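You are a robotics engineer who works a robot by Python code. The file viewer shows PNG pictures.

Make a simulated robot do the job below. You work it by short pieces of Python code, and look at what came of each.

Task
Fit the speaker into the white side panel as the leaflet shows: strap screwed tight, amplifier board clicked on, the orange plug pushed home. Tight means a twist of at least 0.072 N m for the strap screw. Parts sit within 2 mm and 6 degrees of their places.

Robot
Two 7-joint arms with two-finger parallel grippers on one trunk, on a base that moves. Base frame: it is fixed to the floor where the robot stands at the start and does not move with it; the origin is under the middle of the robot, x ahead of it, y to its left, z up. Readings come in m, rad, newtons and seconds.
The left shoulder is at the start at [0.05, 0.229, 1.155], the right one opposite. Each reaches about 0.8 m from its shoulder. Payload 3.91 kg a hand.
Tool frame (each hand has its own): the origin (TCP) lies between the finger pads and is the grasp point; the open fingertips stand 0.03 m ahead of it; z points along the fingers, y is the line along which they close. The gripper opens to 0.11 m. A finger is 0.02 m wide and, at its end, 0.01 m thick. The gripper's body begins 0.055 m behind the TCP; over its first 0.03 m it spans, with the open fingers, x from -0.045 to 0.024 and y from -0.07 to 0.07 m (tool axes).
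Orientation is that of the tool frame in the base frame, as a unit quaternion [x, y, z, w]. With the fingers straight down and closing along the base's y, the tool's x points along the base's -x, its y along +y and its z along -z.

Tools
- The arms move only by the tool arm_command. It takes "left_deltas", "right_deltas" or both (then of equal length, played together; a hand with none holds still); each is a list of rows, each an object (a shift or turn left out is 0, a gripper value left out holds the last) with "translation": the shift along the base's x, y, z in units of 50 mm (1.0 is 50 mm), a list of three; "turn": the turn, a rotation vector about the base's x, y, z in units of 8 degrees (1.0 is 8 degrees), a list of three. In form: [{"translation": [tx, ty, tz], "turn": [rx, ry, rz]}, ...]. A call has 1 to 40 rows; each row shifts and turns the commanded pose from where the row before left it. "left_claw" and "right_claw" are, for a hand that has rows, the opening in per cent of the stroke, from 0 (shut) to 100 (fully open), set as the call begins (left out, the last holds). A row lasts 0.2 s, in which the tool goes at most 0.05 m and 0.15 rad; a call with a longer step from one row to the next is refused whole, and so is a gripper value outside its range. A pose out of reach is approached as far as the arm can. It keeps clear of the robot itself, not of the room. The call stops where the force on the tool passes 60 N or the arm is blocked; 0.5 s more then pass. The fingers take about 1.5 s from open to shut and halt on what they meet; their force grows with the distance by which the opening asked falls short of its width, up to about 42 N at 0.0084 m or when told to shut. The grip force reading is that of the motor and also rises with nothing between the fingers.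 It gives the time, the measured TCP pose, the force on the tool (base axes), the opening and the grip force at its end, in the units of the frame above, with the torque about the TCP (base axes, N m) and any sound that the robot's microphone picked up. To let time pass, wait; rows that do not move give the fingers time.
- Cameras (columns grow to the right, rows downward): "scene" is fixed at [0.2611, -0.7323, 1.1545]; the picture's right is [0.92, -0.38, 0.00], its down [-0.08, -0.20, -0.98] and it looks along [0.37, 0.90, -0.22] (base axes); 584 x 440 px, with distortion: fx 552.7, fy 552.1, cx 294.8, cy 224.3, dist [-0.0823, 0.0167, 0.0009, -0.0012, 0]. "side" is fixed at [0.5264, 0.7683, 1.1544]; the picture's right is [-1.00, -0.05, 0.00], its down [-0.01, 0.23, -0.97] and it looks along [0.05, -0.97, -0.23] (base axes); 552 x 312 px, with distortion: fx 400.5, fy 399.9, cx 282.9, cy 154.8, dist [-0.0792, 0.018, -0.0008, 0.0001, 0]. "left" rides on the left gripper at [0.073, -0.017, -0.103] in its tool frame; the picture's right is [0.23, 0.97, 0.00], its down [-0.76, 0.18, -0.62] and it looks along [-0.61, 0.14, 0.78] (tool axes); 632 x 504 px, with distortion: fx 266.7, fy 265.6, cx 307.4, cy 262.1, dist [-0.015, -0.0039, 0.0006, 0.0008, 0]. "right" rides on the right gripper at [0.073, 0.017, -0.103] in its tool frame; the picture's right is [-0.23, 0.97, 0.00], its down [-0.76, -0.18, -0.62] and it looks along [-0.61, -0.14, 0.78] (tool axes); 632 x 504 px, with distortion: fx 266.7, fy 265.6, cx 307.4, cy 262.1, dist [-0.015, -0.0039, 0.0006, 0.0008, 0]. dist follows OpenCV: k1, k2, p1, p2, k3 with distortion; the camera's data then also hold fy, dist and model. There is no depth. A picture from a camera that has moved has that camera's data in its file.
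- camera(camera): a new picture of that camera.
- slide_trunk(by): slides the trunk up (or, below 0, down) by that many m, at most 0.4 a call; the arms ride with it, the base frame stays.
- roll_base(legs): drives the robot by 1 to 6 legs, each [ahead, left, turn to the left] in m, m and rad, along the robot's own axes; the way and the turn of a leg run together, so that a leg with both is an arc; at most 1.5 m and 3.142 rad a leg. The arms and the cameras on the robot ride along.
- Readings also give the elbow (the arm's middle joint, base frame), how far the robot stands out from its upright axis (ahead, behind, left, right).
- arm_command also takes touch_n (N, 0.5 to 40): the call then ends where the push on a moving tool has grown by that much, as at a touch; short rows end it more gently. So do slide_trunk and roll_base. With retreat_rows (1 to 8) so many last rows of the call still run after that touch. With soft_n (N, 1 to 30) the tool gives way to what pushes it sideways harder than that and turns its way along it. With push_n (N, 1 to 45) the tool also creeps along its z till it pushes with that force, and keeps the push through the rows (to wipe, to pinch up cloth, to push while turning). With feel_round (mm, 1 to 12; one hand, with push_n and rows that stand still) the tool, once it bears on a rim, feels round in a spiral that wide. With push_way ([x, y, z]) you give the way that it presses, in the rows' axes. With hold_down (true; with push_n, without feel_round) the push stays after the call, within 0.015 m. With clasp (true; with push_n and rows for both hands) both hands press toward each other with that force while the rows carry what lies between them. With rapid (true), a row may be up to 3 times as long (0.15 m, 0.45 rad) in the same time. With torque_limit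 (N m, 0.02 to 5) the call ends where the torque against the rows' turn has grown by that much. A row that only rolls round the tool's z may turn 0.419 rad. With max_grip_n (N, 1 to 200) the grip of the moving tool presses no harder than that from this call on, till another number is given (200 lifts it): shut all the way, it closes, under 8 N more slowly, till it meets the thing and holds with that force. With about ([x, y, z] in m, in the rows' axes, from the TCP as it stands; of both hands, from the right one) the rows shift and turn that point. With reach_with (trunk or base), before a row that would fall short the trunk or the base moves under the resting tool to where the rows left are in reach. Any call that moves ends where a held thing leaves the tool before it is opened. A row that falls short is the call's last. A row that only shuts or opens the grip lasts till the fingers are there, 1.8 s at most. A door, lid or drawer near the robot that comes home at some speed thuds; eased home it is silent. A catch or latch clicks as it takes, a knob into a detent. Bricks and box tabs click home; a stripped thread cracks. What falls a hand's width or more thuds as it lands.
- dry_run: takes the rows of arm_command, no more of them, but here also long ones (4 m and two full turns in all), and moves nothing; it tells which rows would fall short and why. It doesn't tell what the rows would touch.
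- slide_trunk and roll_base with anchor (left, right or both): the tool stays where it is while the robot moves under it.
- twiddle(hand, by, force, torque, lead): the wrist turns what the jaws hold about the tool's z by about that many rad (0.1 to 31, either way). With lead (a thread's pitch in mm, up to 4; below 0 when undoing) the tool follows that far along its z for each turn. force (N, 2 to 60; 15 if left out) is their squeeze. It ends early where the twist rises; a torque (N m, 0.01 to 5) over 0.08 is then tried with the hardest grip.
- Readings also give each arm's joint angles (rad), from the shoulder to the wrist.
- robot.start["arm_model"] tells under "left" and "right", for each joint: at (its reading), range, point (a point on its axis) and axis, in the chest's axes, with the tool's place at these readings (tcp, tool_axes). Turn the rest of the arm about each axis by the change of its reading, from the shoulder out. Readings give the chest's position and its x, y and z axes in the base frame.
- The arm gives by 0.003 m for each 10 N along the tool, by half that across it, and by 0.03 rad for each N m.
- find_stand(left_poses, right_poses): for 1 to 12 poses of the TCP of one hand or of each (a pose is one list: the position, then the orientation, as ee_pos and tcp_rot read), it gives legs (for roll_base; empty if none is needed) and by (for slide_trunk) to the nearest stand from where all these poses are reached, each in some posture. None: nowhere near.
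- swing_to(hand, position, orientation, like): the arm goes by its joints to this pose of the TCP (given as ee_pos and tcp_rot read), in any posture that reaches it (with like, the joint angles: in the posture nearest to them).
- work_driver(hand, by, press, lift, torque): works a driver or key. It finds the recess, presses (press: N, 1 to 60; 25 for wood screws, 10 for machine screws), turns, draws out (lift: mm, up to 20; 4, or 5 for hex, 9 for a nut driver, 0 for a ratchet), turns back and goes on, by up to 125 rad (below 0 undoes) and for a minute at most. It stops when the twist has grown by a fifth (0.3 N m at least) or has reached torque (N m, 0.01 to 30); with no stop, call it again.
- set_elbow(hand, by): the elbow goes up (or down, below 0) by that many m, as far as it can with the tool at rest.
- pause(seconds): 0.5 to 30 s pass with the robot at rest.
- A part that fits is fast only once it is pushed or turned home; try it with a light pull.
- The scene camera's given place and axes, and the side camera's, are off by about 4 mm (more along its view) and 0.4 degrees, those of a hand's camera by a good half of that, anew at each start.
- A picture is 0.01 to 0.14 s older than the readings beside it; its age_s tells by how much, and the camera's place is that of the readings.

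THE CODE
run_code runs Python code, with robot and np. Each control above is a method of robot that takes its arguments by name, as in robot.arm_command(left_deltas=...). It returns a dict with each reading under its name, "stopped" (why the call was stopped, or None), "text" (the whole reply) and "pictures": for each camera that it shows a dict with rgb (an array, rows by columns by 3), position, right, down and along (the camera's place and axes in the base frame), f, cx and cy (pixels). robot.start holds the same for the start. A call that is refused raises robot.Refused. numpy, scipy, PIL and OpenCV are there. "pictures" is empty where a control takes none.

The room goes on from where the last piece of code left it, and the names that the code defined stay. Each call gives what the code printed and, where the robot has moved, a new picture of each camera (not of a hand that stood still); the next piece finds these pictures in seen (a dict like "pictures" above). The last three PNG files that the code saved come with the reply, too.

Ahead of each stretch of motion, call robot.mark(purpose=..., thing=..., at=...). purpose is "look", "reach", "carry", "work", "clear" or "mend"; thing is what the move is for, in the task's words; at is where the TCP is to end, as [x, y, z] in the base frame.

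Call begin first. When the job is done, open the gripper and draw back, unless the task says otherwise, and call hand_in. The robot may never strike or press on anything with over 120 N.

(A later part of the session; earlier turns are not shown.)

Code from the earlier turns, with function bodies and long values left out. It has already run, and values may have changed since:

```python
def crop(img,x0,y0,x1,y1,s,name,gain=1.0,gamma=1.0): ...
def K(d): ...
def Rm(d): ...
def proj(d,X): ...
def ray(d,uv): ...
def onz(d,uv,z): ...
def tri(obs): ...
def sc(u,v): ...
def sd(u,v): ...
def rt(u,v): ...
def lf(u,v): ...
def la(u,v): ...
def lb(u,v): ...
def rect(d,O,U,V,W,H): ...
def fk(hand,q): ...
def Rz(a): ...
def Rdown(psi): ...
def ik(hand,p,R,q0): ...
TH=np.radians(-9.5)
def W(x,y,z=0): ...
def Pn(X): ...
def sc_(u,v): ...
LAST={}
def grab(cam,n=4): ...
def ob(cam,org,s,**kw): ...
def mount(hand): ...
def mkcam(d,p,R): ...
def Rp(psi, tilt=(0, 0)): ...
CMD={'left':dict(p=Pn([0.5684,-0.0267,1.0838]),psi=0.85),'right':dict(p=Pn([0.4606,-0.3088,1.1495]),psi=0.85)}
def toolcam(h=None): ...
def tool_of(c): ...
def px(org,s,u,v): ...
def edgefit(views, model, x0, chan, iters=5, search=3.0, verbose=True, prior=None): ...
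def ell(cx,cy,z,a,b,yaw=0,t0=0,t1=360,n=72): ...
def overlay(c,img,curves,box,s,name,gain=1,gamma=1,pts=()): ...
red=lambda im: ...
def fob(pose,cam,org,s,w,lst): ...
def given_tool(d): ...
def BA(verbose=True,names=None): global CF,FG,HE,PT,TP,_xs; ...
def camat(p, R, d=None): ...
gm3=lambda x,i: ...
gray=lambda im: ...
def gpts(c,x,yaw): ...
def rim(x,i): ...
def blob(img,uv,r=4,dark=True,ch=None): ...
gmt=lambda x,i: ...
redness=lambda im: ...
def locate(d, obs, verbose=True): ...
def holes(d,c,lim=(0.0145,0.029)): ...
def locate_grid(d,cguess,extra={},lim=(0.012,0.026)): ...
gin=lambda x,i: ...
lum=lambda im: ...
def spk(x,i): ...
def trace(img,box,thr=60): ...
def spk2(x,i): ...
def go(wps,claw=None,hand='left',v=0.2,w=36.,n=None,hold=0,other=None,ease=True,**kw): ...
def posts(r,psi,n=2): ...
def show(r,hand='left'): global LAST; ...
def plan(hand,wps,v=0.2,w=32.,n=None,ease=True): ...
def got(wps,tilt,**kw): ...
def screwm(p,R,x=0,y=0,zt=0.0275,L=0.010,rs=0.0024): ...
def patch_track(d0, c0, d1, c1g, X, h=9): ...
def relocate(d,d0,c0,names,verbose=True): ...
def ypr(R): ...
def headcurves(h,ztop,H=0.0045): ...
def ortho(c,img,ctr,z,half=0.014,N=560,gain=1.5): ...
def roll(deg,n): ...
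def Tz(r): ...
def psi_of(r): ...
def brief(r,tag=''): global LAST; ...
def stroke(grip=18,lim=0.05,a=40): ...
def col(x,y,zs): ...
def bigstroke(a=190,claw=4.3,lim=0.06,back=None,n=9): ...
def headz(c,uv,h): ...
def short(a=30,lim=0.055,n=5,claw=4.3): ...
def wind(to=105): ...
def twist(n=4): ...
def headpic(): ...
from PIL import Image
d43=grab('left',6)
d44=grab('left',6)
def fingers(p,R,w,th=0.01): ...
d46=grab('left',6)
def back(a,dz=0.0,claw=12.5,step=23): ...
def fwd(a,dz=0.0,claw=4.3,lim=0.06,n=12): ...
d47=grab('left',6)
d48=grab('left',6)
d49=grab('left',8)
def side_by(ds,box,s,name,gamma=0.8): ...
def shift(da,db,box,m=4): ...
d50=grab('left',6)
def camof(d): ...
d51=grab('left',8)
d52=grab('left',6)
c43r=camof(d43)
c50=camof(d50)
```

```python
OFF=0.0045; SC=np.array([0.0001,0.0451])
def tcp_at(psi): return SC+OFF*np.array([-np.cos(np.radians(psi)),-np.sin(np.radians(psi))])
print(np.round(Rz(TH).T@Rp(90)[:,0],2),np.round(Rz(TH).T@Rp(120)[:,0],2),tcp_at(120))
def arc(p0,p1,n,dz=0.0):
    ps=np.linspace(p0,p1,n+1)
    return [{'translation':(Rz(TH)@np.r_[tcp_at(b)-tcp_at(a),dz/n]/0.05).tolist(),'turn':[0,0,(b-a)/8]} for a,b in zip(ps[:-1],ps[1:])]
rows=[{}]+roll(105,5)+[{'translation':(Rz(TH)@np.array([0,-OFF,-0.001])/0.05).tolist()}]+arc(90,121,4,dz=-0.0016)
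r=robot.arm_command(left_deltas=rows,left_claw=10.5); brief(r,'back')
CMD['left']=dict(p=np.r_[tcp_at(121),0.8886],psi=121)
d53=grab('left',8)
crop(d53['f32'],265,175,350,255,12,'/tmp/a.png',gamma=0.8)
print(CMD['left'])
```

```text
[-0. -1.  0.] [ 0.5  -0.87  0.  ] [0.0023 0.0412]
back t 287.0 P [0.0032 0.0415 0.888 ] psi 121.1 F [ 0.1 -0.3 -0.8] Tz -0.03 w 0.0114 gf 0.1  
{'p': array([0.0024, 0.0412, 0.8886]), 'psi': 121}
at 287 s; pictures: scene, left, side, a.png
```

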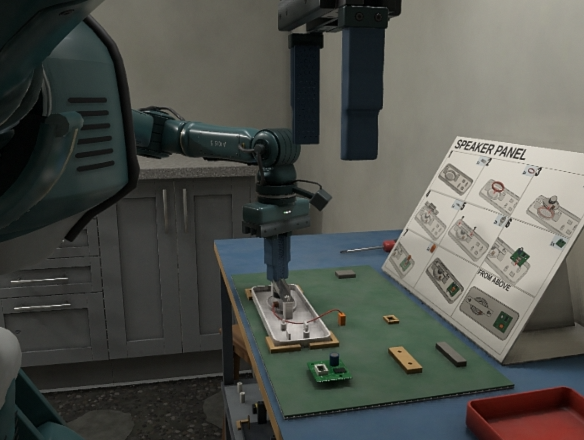

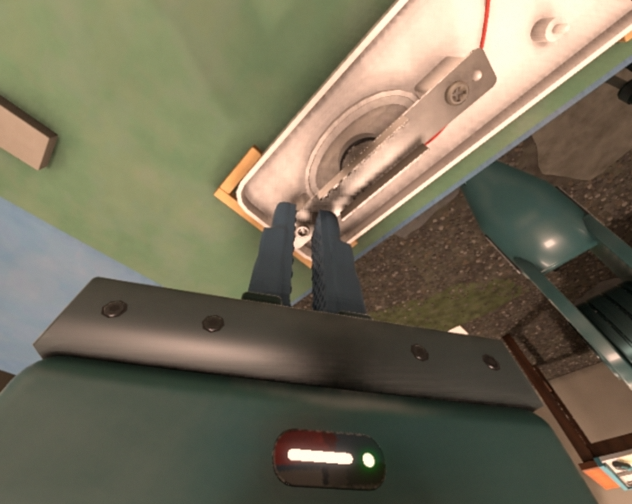

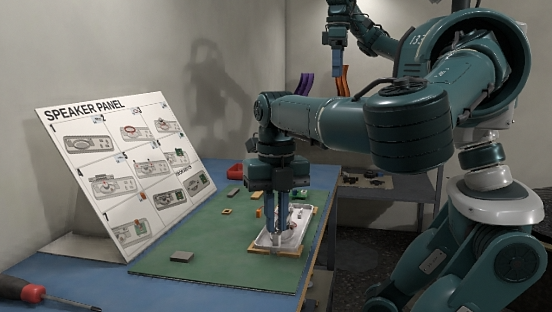

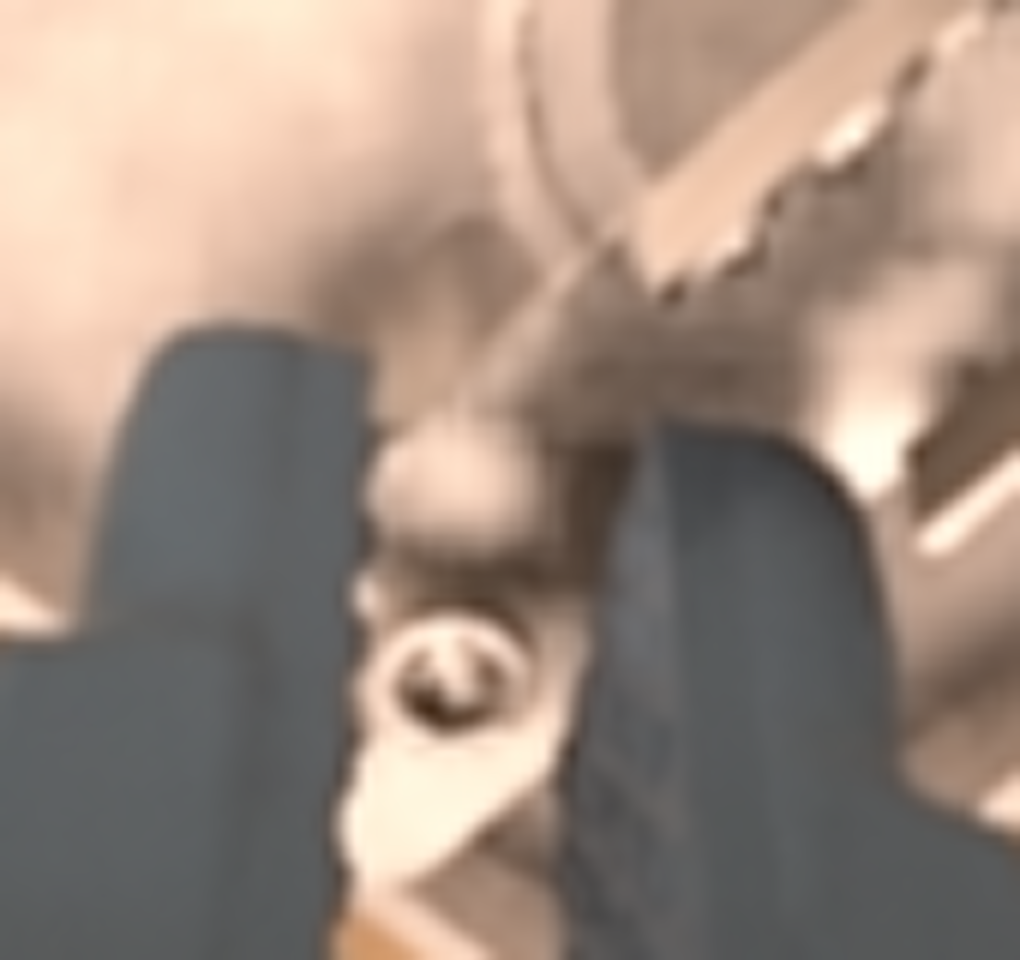

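```python
def Ts(r):
    F=np.array(r['left_wrist_force'])@Rz(TH); ps=psi_of(r); d=SC-tcp_at(ps)
    return Tz(r)-(d[0]*F[1]-d[1]*F[0])
def mfwd(to=59,n=5,claw=4.3,lim=0.06):
    a=CMD['left']['psi']
    r=robot.arm_command(left_deltas=[{}]+arc(a,to,n),left_claw=claw,torque_limit=lim,rapid=abs(a-to)/n>8.5); brief(r,'turn Ts %.3f'%Ts(r))
    ps=psi_of(r) if r['stopped'] else to
    CMD['left']=dict(p=np.r_[tcp_at(ps),CMD['left']['p'][2]],psi=ps); return r
def mback(to=121,quiet=False):
    a=CMD['left']['psi']; n=max(1,int(np.ceil(abs(to-a)/21)))
    r=robot.arm_command(left_deltas=[{}]+arc(a,to,n),left_claw=10.5,rapid=True); brief(r,'back')
    CMD['left']=dict(p=np.r_[tcp_at(to),CMD['left']['p'][2]],psi=to); return r
r=mfwd()
d54=grab('left',6)
if not r['stopped']:
    r=mback(); d55=grab('left',6)
    side_by([d53,d55],(285,215,320,250),16,'/tmp/b.png',1.2)
crop(d54['f32'],265,175,350,255,12,'/tmp/a.png',gamma=0.8)
```

```text
turn Ts 0.007 t 288.9 P [-0.0014  0.0415  0.8883] psi 59.0 F [-0.7 -0.  -1.2] Tz 0.01 w 0.0077 gf 30.7  
back t 290.2 P [0.0033 0.0419 0.8887] psi 121.0 F [ 0.1  0.3 -0.1] Tz -0.01 w 0.0115 gf 0.1
at 290 s; pictures: scene, side, b.png, a.png
```

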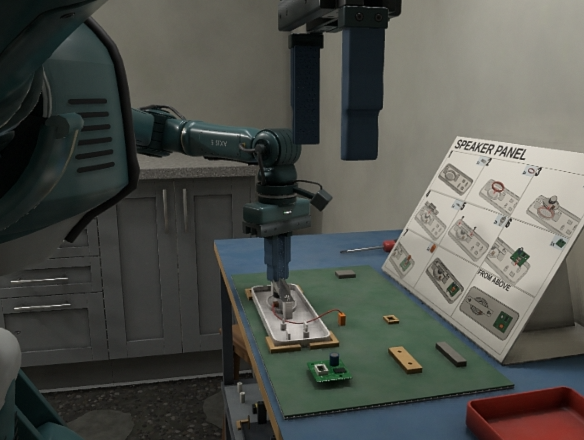

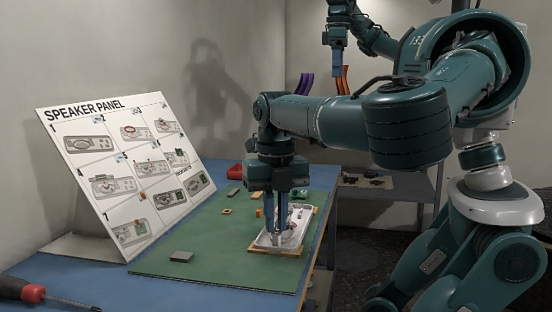

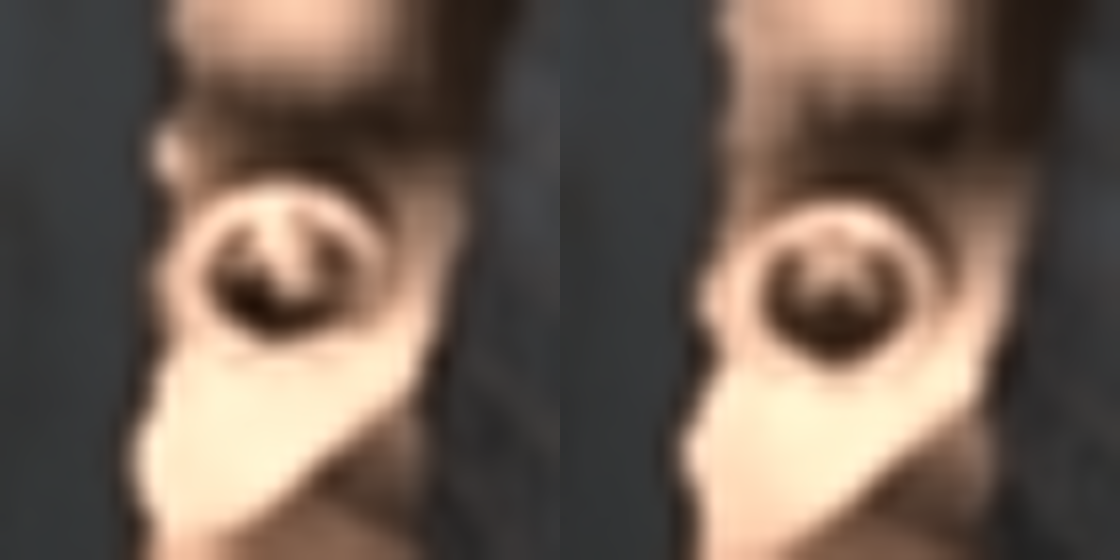

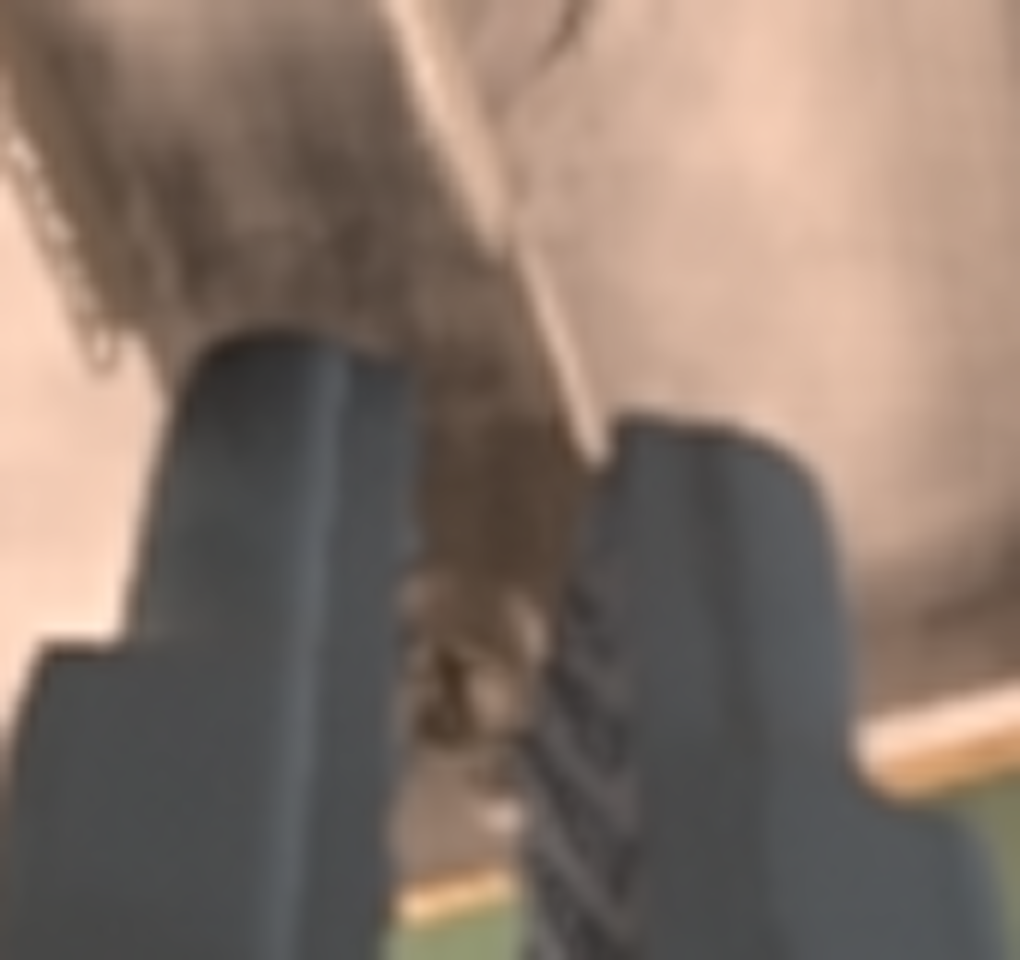

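```python
HS=[d55]
for i in range(9):
    r=mfwd()
    if r['stopped'] or Ts(r)>0.04 or r['left_gripper_width']<0.0068: break
    r=mback(); HS.append(grab('left',4))
d56=grab('left',6)
side_by(HS[-8:],(292,221,314,243),8,'/tmp/b.png',1.2)
crop(d56['f32'],265,175,350,255,12,'/tmp/a.png',gamma=0.8)
print(i,CMD['left'])
```

```text
turn Ts -0.009 t 292.1 P [-0.0024  0.0407  0.89  ] psi 58.5 F [-1.6  1.1  0.1] Tz 0.0 w 0.0076 gf 30.5  
back t 293.3 P [0.0031 0.0416 0.8908] psi 121.0 F [-0.3  0.2  0.3] Tz -0.01 w 0.0119 gf 0.0  
turn Ts 0.020 t 295.2 P [-0.0019  0.0412  0.8895] psi 58.7 F [-1.8  1.2  0.5] Tz 0.03 w 0.0077 gf 31.0  
back t 296.5 P [0.0021 0.0413 0.8903] psi 121.0 F [-0.1 -0.4  0. ] Tz -0.01 w 0.0118 gf 0.0  
turn Ts 0.012 t 298.4 P [-0.0034  0.0407  0.8901] psi 58.5 F [-2.   0.2  0.8] Tz 0.02 w 0.0074 gf 29.2  
back t 299.9 P [0.0028 0.0413 0.8892] psi 120.9 F [-0.1  0.4  0.1] Tz 0.01 w 0.0115 gf 0.1  
turn Ts -0.018 t 301.7 P [-0.002   0.0414  0.8901] psi 58.5 F [-2.1  0.2 -0.4] Tz -0.01 w 0.0078 gf 13.0  
back t 303.0 P [0.0034 0.0406 0.8884] psi 120.8 F [-1.  -0.2 -0.3] Tz 0.02 w 0.0119 gf 0.0  
turn Ts -0.013 t 305.0 P [-0.0028  0.0408  0.8882] psi 58.6 F [-1.5 -1.   1. ] Tz -0.01 w 0.0076 gf 31.1  
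back t 306.3 P [0.0022 0.0413 0.8889] psi 121.1 F [0.3 0.7 0.7] Tz -0.02 w 0.0119 gf 0.1  
turn Ts 0.019 t 308.1 P [-0.0025  0.0416  0.8882] psi 59.0 F [-1.7 -2.3  0.2] Tz 0.02 w 0.0079 gf 31.0  
back t 309.5 P [0.0029 0.041  0.889 ] psi 120.9 F [-0.5 -0.8  0.2] Tz 0.03 w 0.0119 gf 0.0  
turn Ts 0.029 t 311.3 P [-0.0026  0.0411  0.8885] psi 59.0 F [-2.1  1.4  0. ] Tz 0.04 w 0.0075 gf 30.7  
back t 312.8 P [0.0036 0.041  0.8893] psi 121.1 F [-0.9  0.5 -0.7] Tz -0.03 w 0.0116 gf 0.0  
turn Ts 0.029 t 314.7 P [-0.0028  0.0412  0.8896] psi 58.8 F [-1.4 -1.8  0.1] Tz 0.03 w 0.0074 gf 32.6  
back t 315.9 P [0.0024 0.0423 0.8892] psi 121.0 F [0.3 0.  0.1] Tz -0.04 w 0.0115 gf 0.1  
turn Ts 0.022 t 317.8 P [-0.0023  0.0421  0.8888] psi 58.7 F [-2.   0.3 -0.4] Tz 0.03 w 0.008 gf 12.8  
back t 319.3 P [0.0035 0.0411 0.8884] psi 120.9 F [0.  0.3 0.1] Tz -0.02 w 0.0119 gf 0.0  
8 {'p': array([0.0024, 0.0412, 0.8886]), 'psi': 121}
at 319 s; pictures: scene, side, b.png, a.png
```

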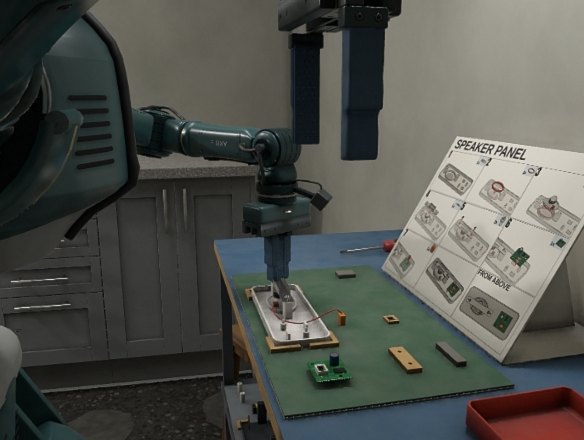

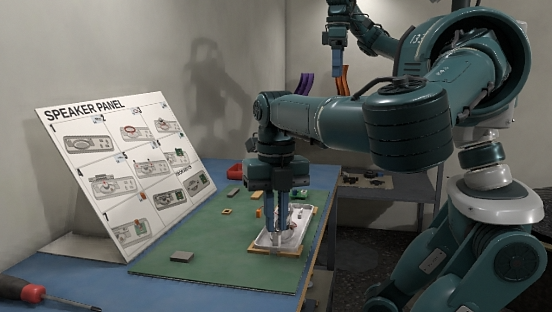

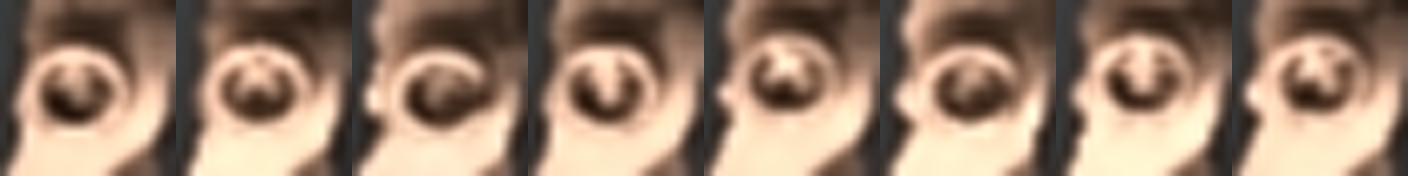

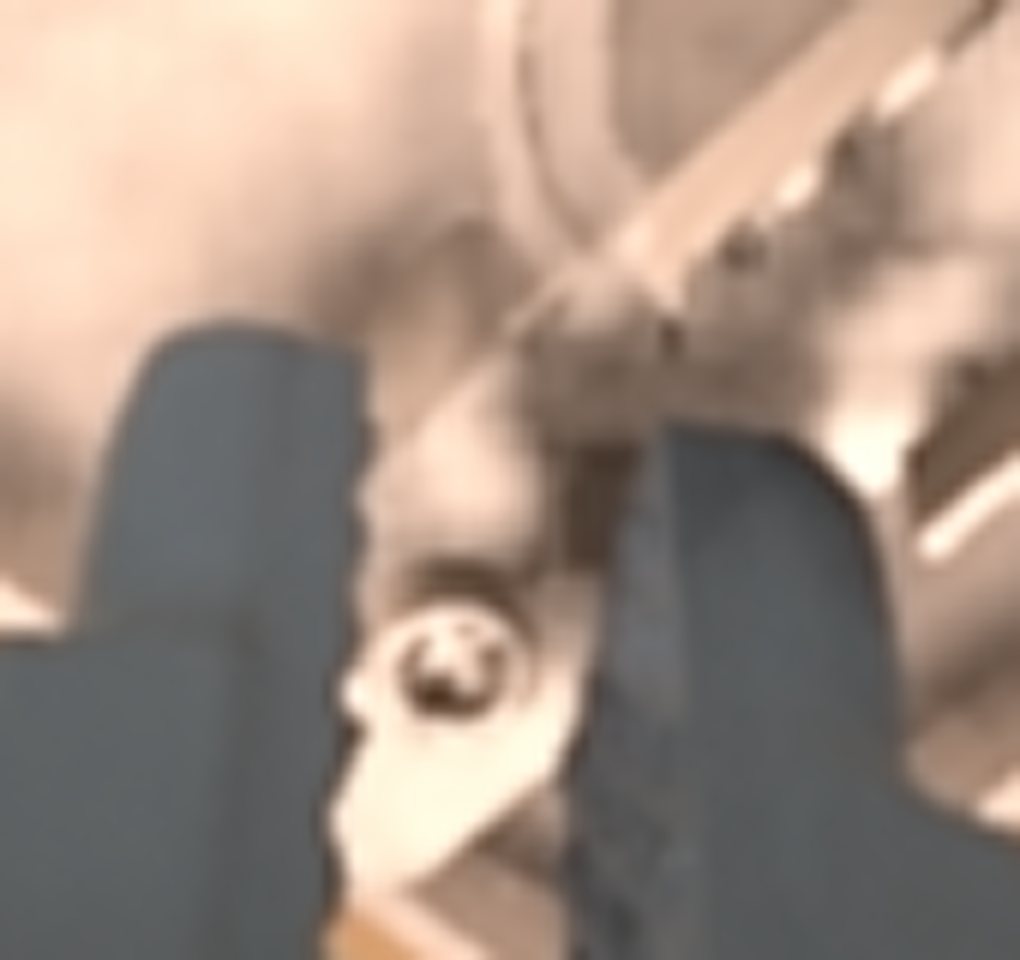

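```python
for i in range(4):
    r=mfwd()
    if r['stopped'] or Ts(r)>0.045 or r['left_gripper_width']<0.0068: break
    r=mback(); HS.append(grab('left',4))
d57=grab('left',6)
side_by(HS[-8:],(292,221,314,243),8,'/tmp/b.png',1.2)
crop(d57['f32'],265,175,350,255,12,'/tmp/a.png',gamma=0.8)
print(i,CMD['left'])
```

```text
turn Ts 0.017 t 321.2 P [-0.0024  0.0409  0.8898] psi 58.7 F [-0.6  0.1  0.2] Tz 0.02 w 0.007 gf 30.1  
back t 322.7 P [0.0029 0.041  0.8886] psi 120.9 F [ 0.1 -1.4 -0.2] Tz 0.03 w 0.0112 gf 0.0  
turn Ts 0.001 t 324.5 P [-0.0028  0.0409  0.8891] psi 58.9 F [-1.7  1.1  0.2] Tz 0.01 w 0.0077 gf 13.4  
back t 325.9 P [0.0032 0.0409 0.8886] psi 121.3 F [-0.  -0.9  0. ] Tz -0.01 w 0.0118 gf 0.0  
turn Ts -0.007 t 327.7 P [-0.0023  0.0407  0.8891] psi 58.8 F [-1.7  0.2  0.4] Tz 0.0 w 0.0071 gf 31.2  
back t 329.2 P [0.0023 0.0414 0.8894] psi 121.1 F [-0.4  0.7  0.1] Tz 0.0 w 0.0112 gf 0.0  
turn Ts 0.058 t 331.0 P [-0.0024  0.0419  0.89  ] psi 59.0 F [-2.4  1.   0.1] Tz 0.07 w 0.0078 gf 31.5  
3 {'p': array([-0.0022,  0.0412,  0.8886]), 'psi': 59}
at 331 s; pictures: scene, left, side, b.png, a.png
```

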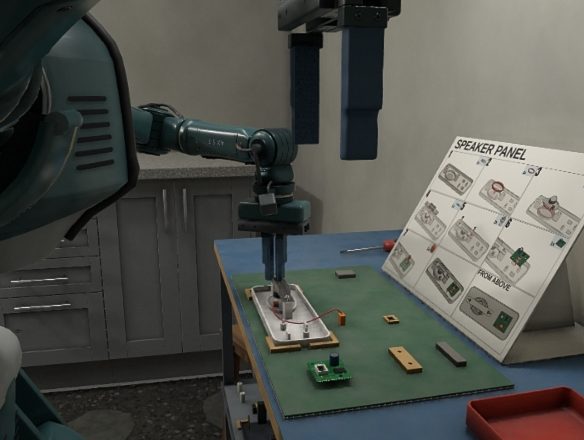

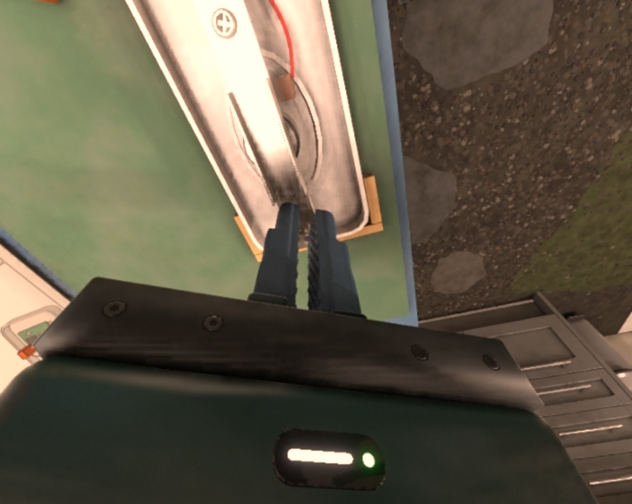

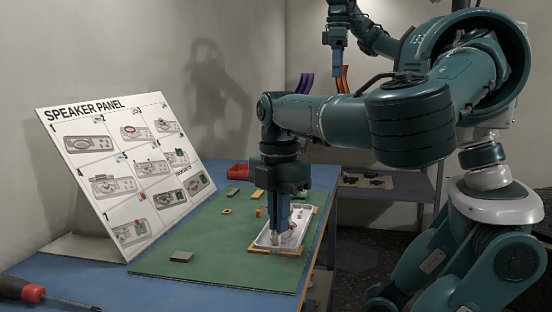

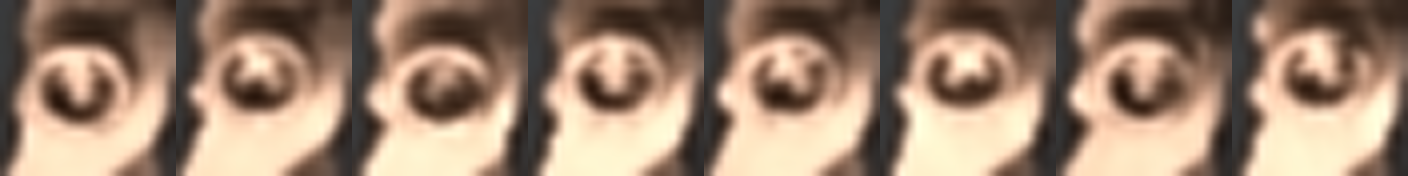

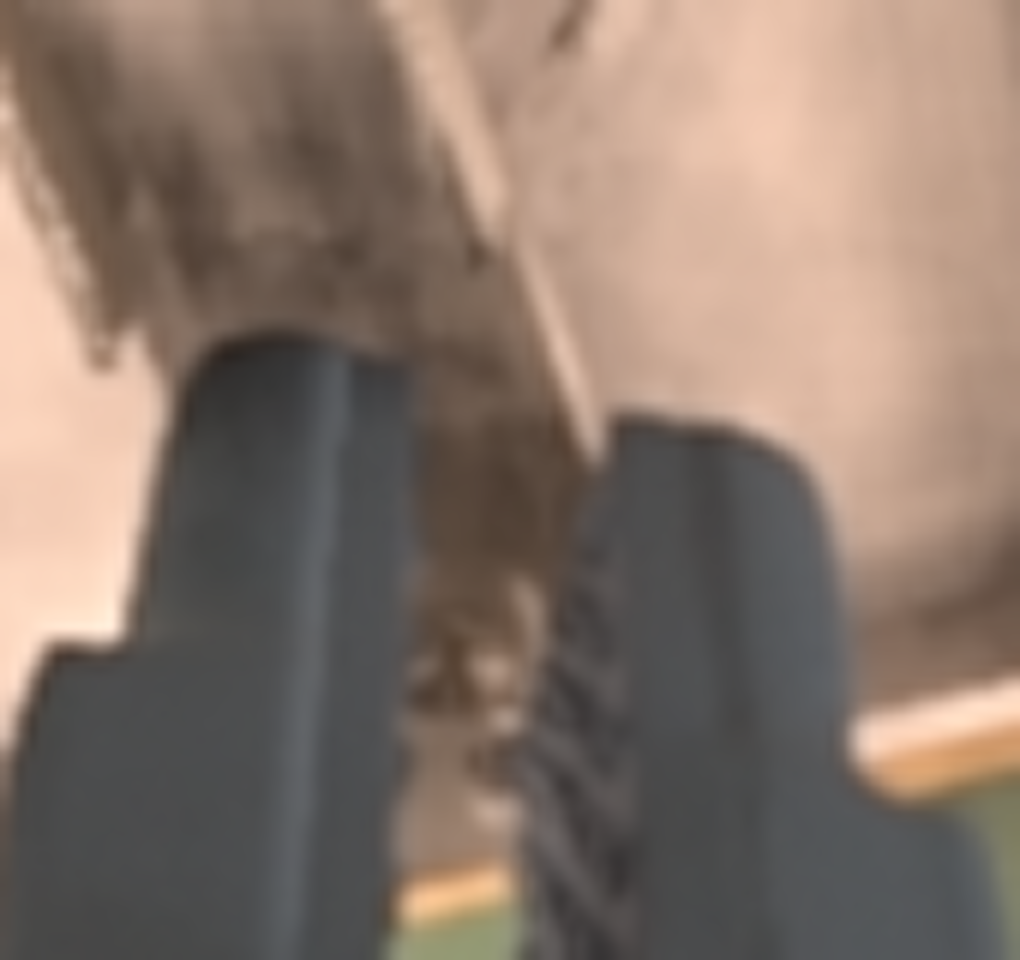

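```python
m=twist(4); print(Ts(LAST), LAST['text'])
```

```text
Tz [-0.01, -0.02, 0.03, 0.05] mean 0.013 w 0.0078 gf 31.6 F [-2.15, 1.61, -0.21]
0.038449607256798246 clock: 333.0
left_ee_pos: [0.5675, 0.0956, 0.8901]
left_tcp_rot: [-0.421, 0.907, 0.0, 0.0]
left_wrist_force: [-2.6, 0.9, 0.9]
left_mean force: [-2.15, 1.61, -0.21]
left_torque: [0.04, 0.07, 0.05]
left_gripper_width: 0.0078
left_finger_force: 31.6
left_joint angles: [1.079, 1.159, -1.285, 2.131, -1.824, 1.532, -1.175]
left_elbow: [0.4161, 0.3509, 1.0974]
right_ee_pos: [0.4278, -0.3895, 1.15]
right_tcp_rot: [0.076, 0.997, 0.001, 0.0]
right_wrist_force: [0.0, 0.0, -1.1]
right_mean force: [0.13, 0.01, -0.34]
right_torque: [0.0, 0.0, -0.03]
right_gripper_width: 0.1101
right_finger_force: 0.1
right_joint angles: [1.981, 1.054, -1.33, 2.206, -1.028, 1.904, -1.869]
right_elbow: [0.2921, -0.6345, 1.2338]
trunk travel left (down, up): [-0.377, 0.126]
robot x, y, heading: [0.1648, -0.1204, -0.152]
stands out: [0.428, 0.295, 0.571, 0.552]
chest position: [0.1621, -0.1211, 1.1593]
chest axes: [[0.9887, -0.1502, 0.0002], [0.1502, 0.9887, -0.0001], [-0.0002, 0.0001, 1.0]]
stops so far: 1
at 333 s; pictures: scene, side
```

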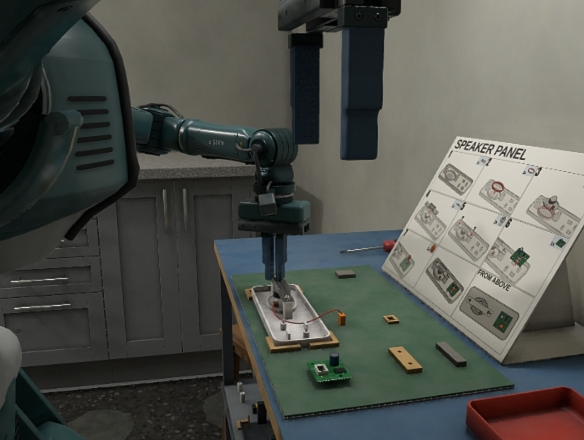

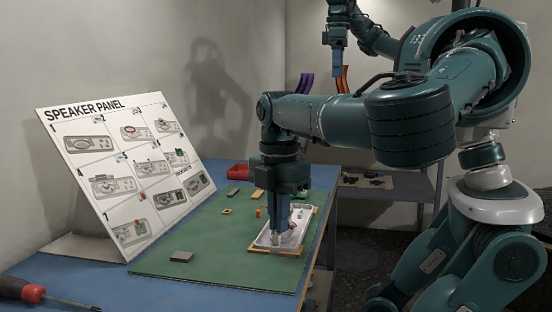

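```python
for i in range(4):
    r=mback(); HS.append(grab('left',4))
    r=mfwd(n=6)
    if r['stopped'] or Ts(r)>0.05 or r['left_gripper_width']<0.0068: break
d58=grab('left',6)
side_by(HS[-8:],(292,221,314,243),8,'/tmp/b.png',1.2)
side_by([d53,HS[-1]],(280,205,325,255),14,'/tmp/a.png',1.0)
print(i,CMD['left'])
```

```text
back t 334.2 P [0.0026 0.0421 0.8888] psi 121.0 F [-0.   1.3 -0.6] Tz -0.02 w 0.0117 gf 0.2  
turn Ts -0.014 t 335.6 P [0.0007 0.0409 0.8887] psi 110.2 F [-1.  -0.1 -0.1] Tz -0.01 w 0.0075 gf 31.6 stopped in row 4 (left hand): the torque grew by the amount asked; the commanded pose is n 
0 {'p': array([0.0017, 0.0409, 0.8886]), 'psi': np.float64(110.21221861028673)}
at 336 s; pictures: scene, left, side, b.png, a.png
```

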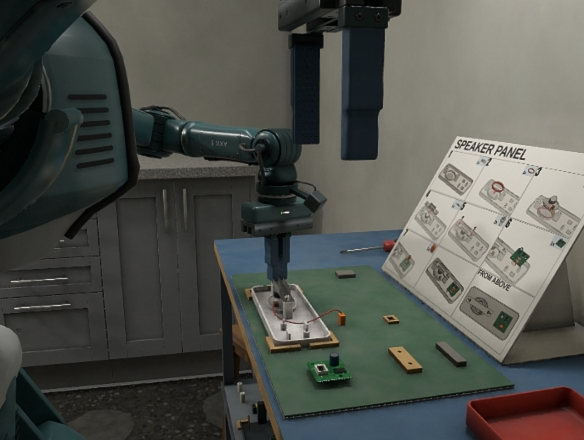

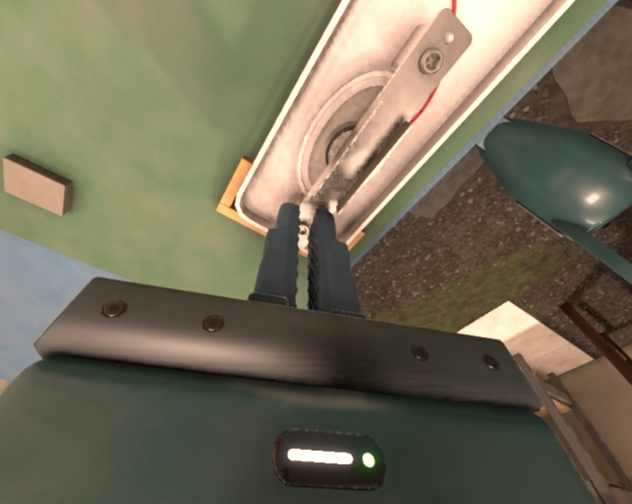

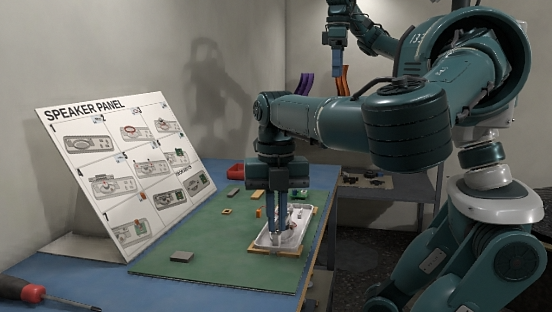

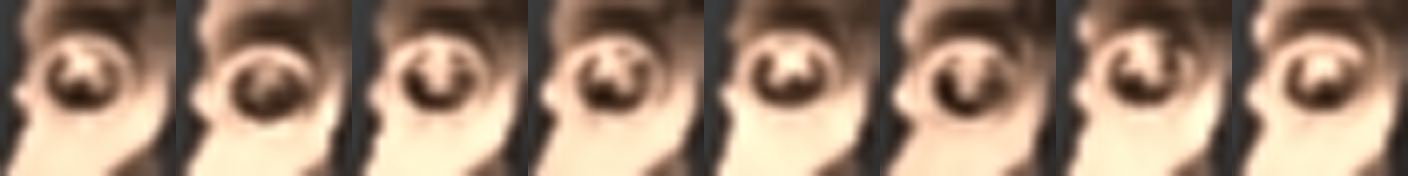

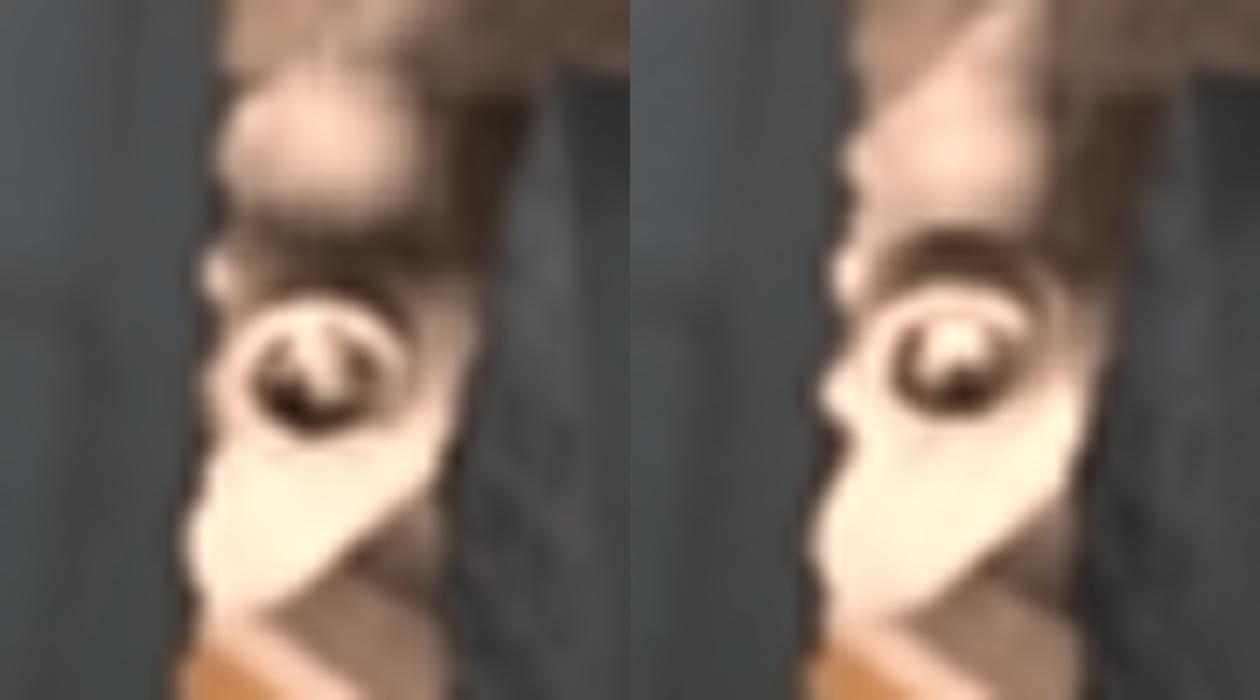

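```python
print(r['stopped'])
r=mfwd(to=62,n=16,claw=0,lim=0.125)
print(r['text'].split('\n')[-1])
d59=grab('left',6)
crop(d59['f32'],265,175,350,255,12,'/tmp/a.png',gamma=0.8)
```

```text
stopped in row 4 (left hand): the torque grew by the amount asked; the commanded pose is now the measured one
turn Ts 0.000 t 338.7 P [0.0004 0.04   0.8909] psi 95.8 F [ 0.1 -0.4  0.5] Tz 0.0 w 0.0074 gf 31.0 stopped in row 7 (left hand): the torque grew by the amount asked; the commanded pose is n 
stopped in row 7 (left hand): the torque grew by the amount asked; the commanded pose is now the measured one
at 339 s; pictures: scene, left, side, a.png
```

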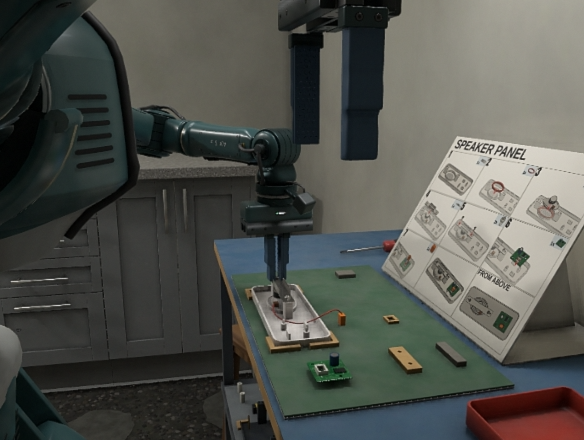

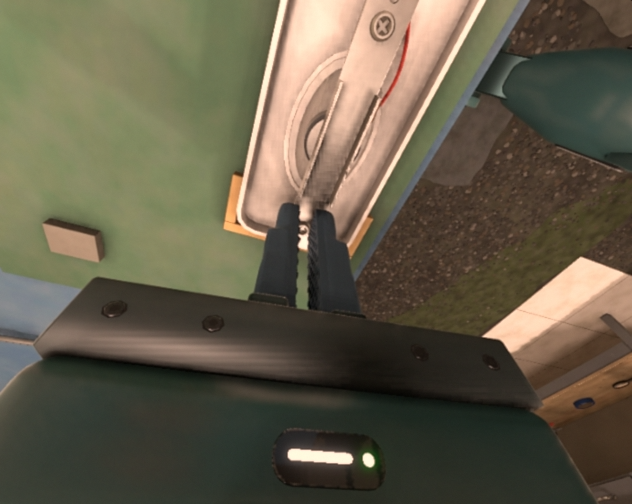

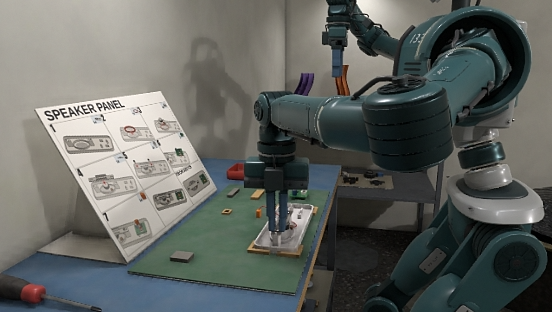

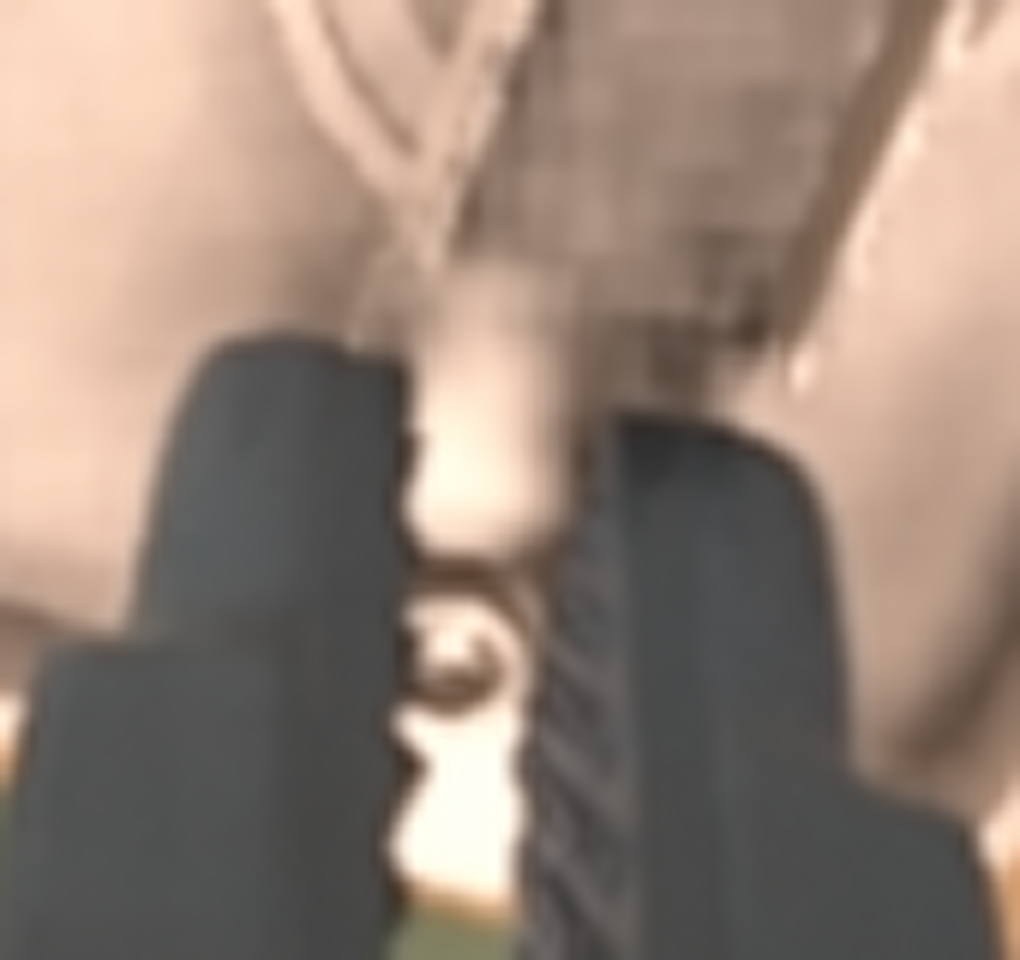

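```python
CMD['left']=dict(p=np.array([0.0005,0.0405,0.8897]),psi=95.8)
robot.mark(purpose='clear',thing='second strap screw',at=W(0.0005,0.0405,0.905).tolist())
r=robot.arm_command(left_deltas=[{},{'translation':[0,0,0.006/0.05]},{'translation':[0,0,0.010/0.05]}],left_claw=14); show(r)
CMD['left']['p'][2]+=0.016
robot.mark(purpose='reach',thing='amplifier board',at=W(0.009,-0.243,0.861).tolist())
r=go([(0.001,0.02,0.917,95),(0.003,-0.10,0.915,90),(0.004,-0.125,0.905,90)],claw=52,n=7)
d60=grab('left',8)
Image.fromarray(d60['rgb']).resize((1264,1008),Image.LANCZOS).save('/tmp/a.png')
crop(d60['f32'],225,130,415,300,6,'/tmp/b.png',gamma=1.5)
```

```text
t 339.9 | P [0.0009 0.04   0.9067] yaw,tx,ty [95.77  0.3   0.2 ] F [-0.3 -0.5 -0.1] T [ 0.01  0.   -0.01] w 0.0153 gf 0.0
    left joints allow a turn about the tool's z of: [2.443, -3.491]
t 341.6 | P [ 0.0026 -0.1245  0.9044] yaw,tx,ty [90.42  0.54  0.29] F [-1.1  0.6  0.1] T [-0.04 -0.03 -0.03] w 0.0576 gf 0.2
    left joints allow a turn about the tool's z of: [2.793, -3.316]
   cmd [ 0.004 -0.125  0.905 90.   ] read-cmd mm [-1.4  0.5 -0.6]
at 342 s; pictures: scene, left, side, a.png, b.png
```

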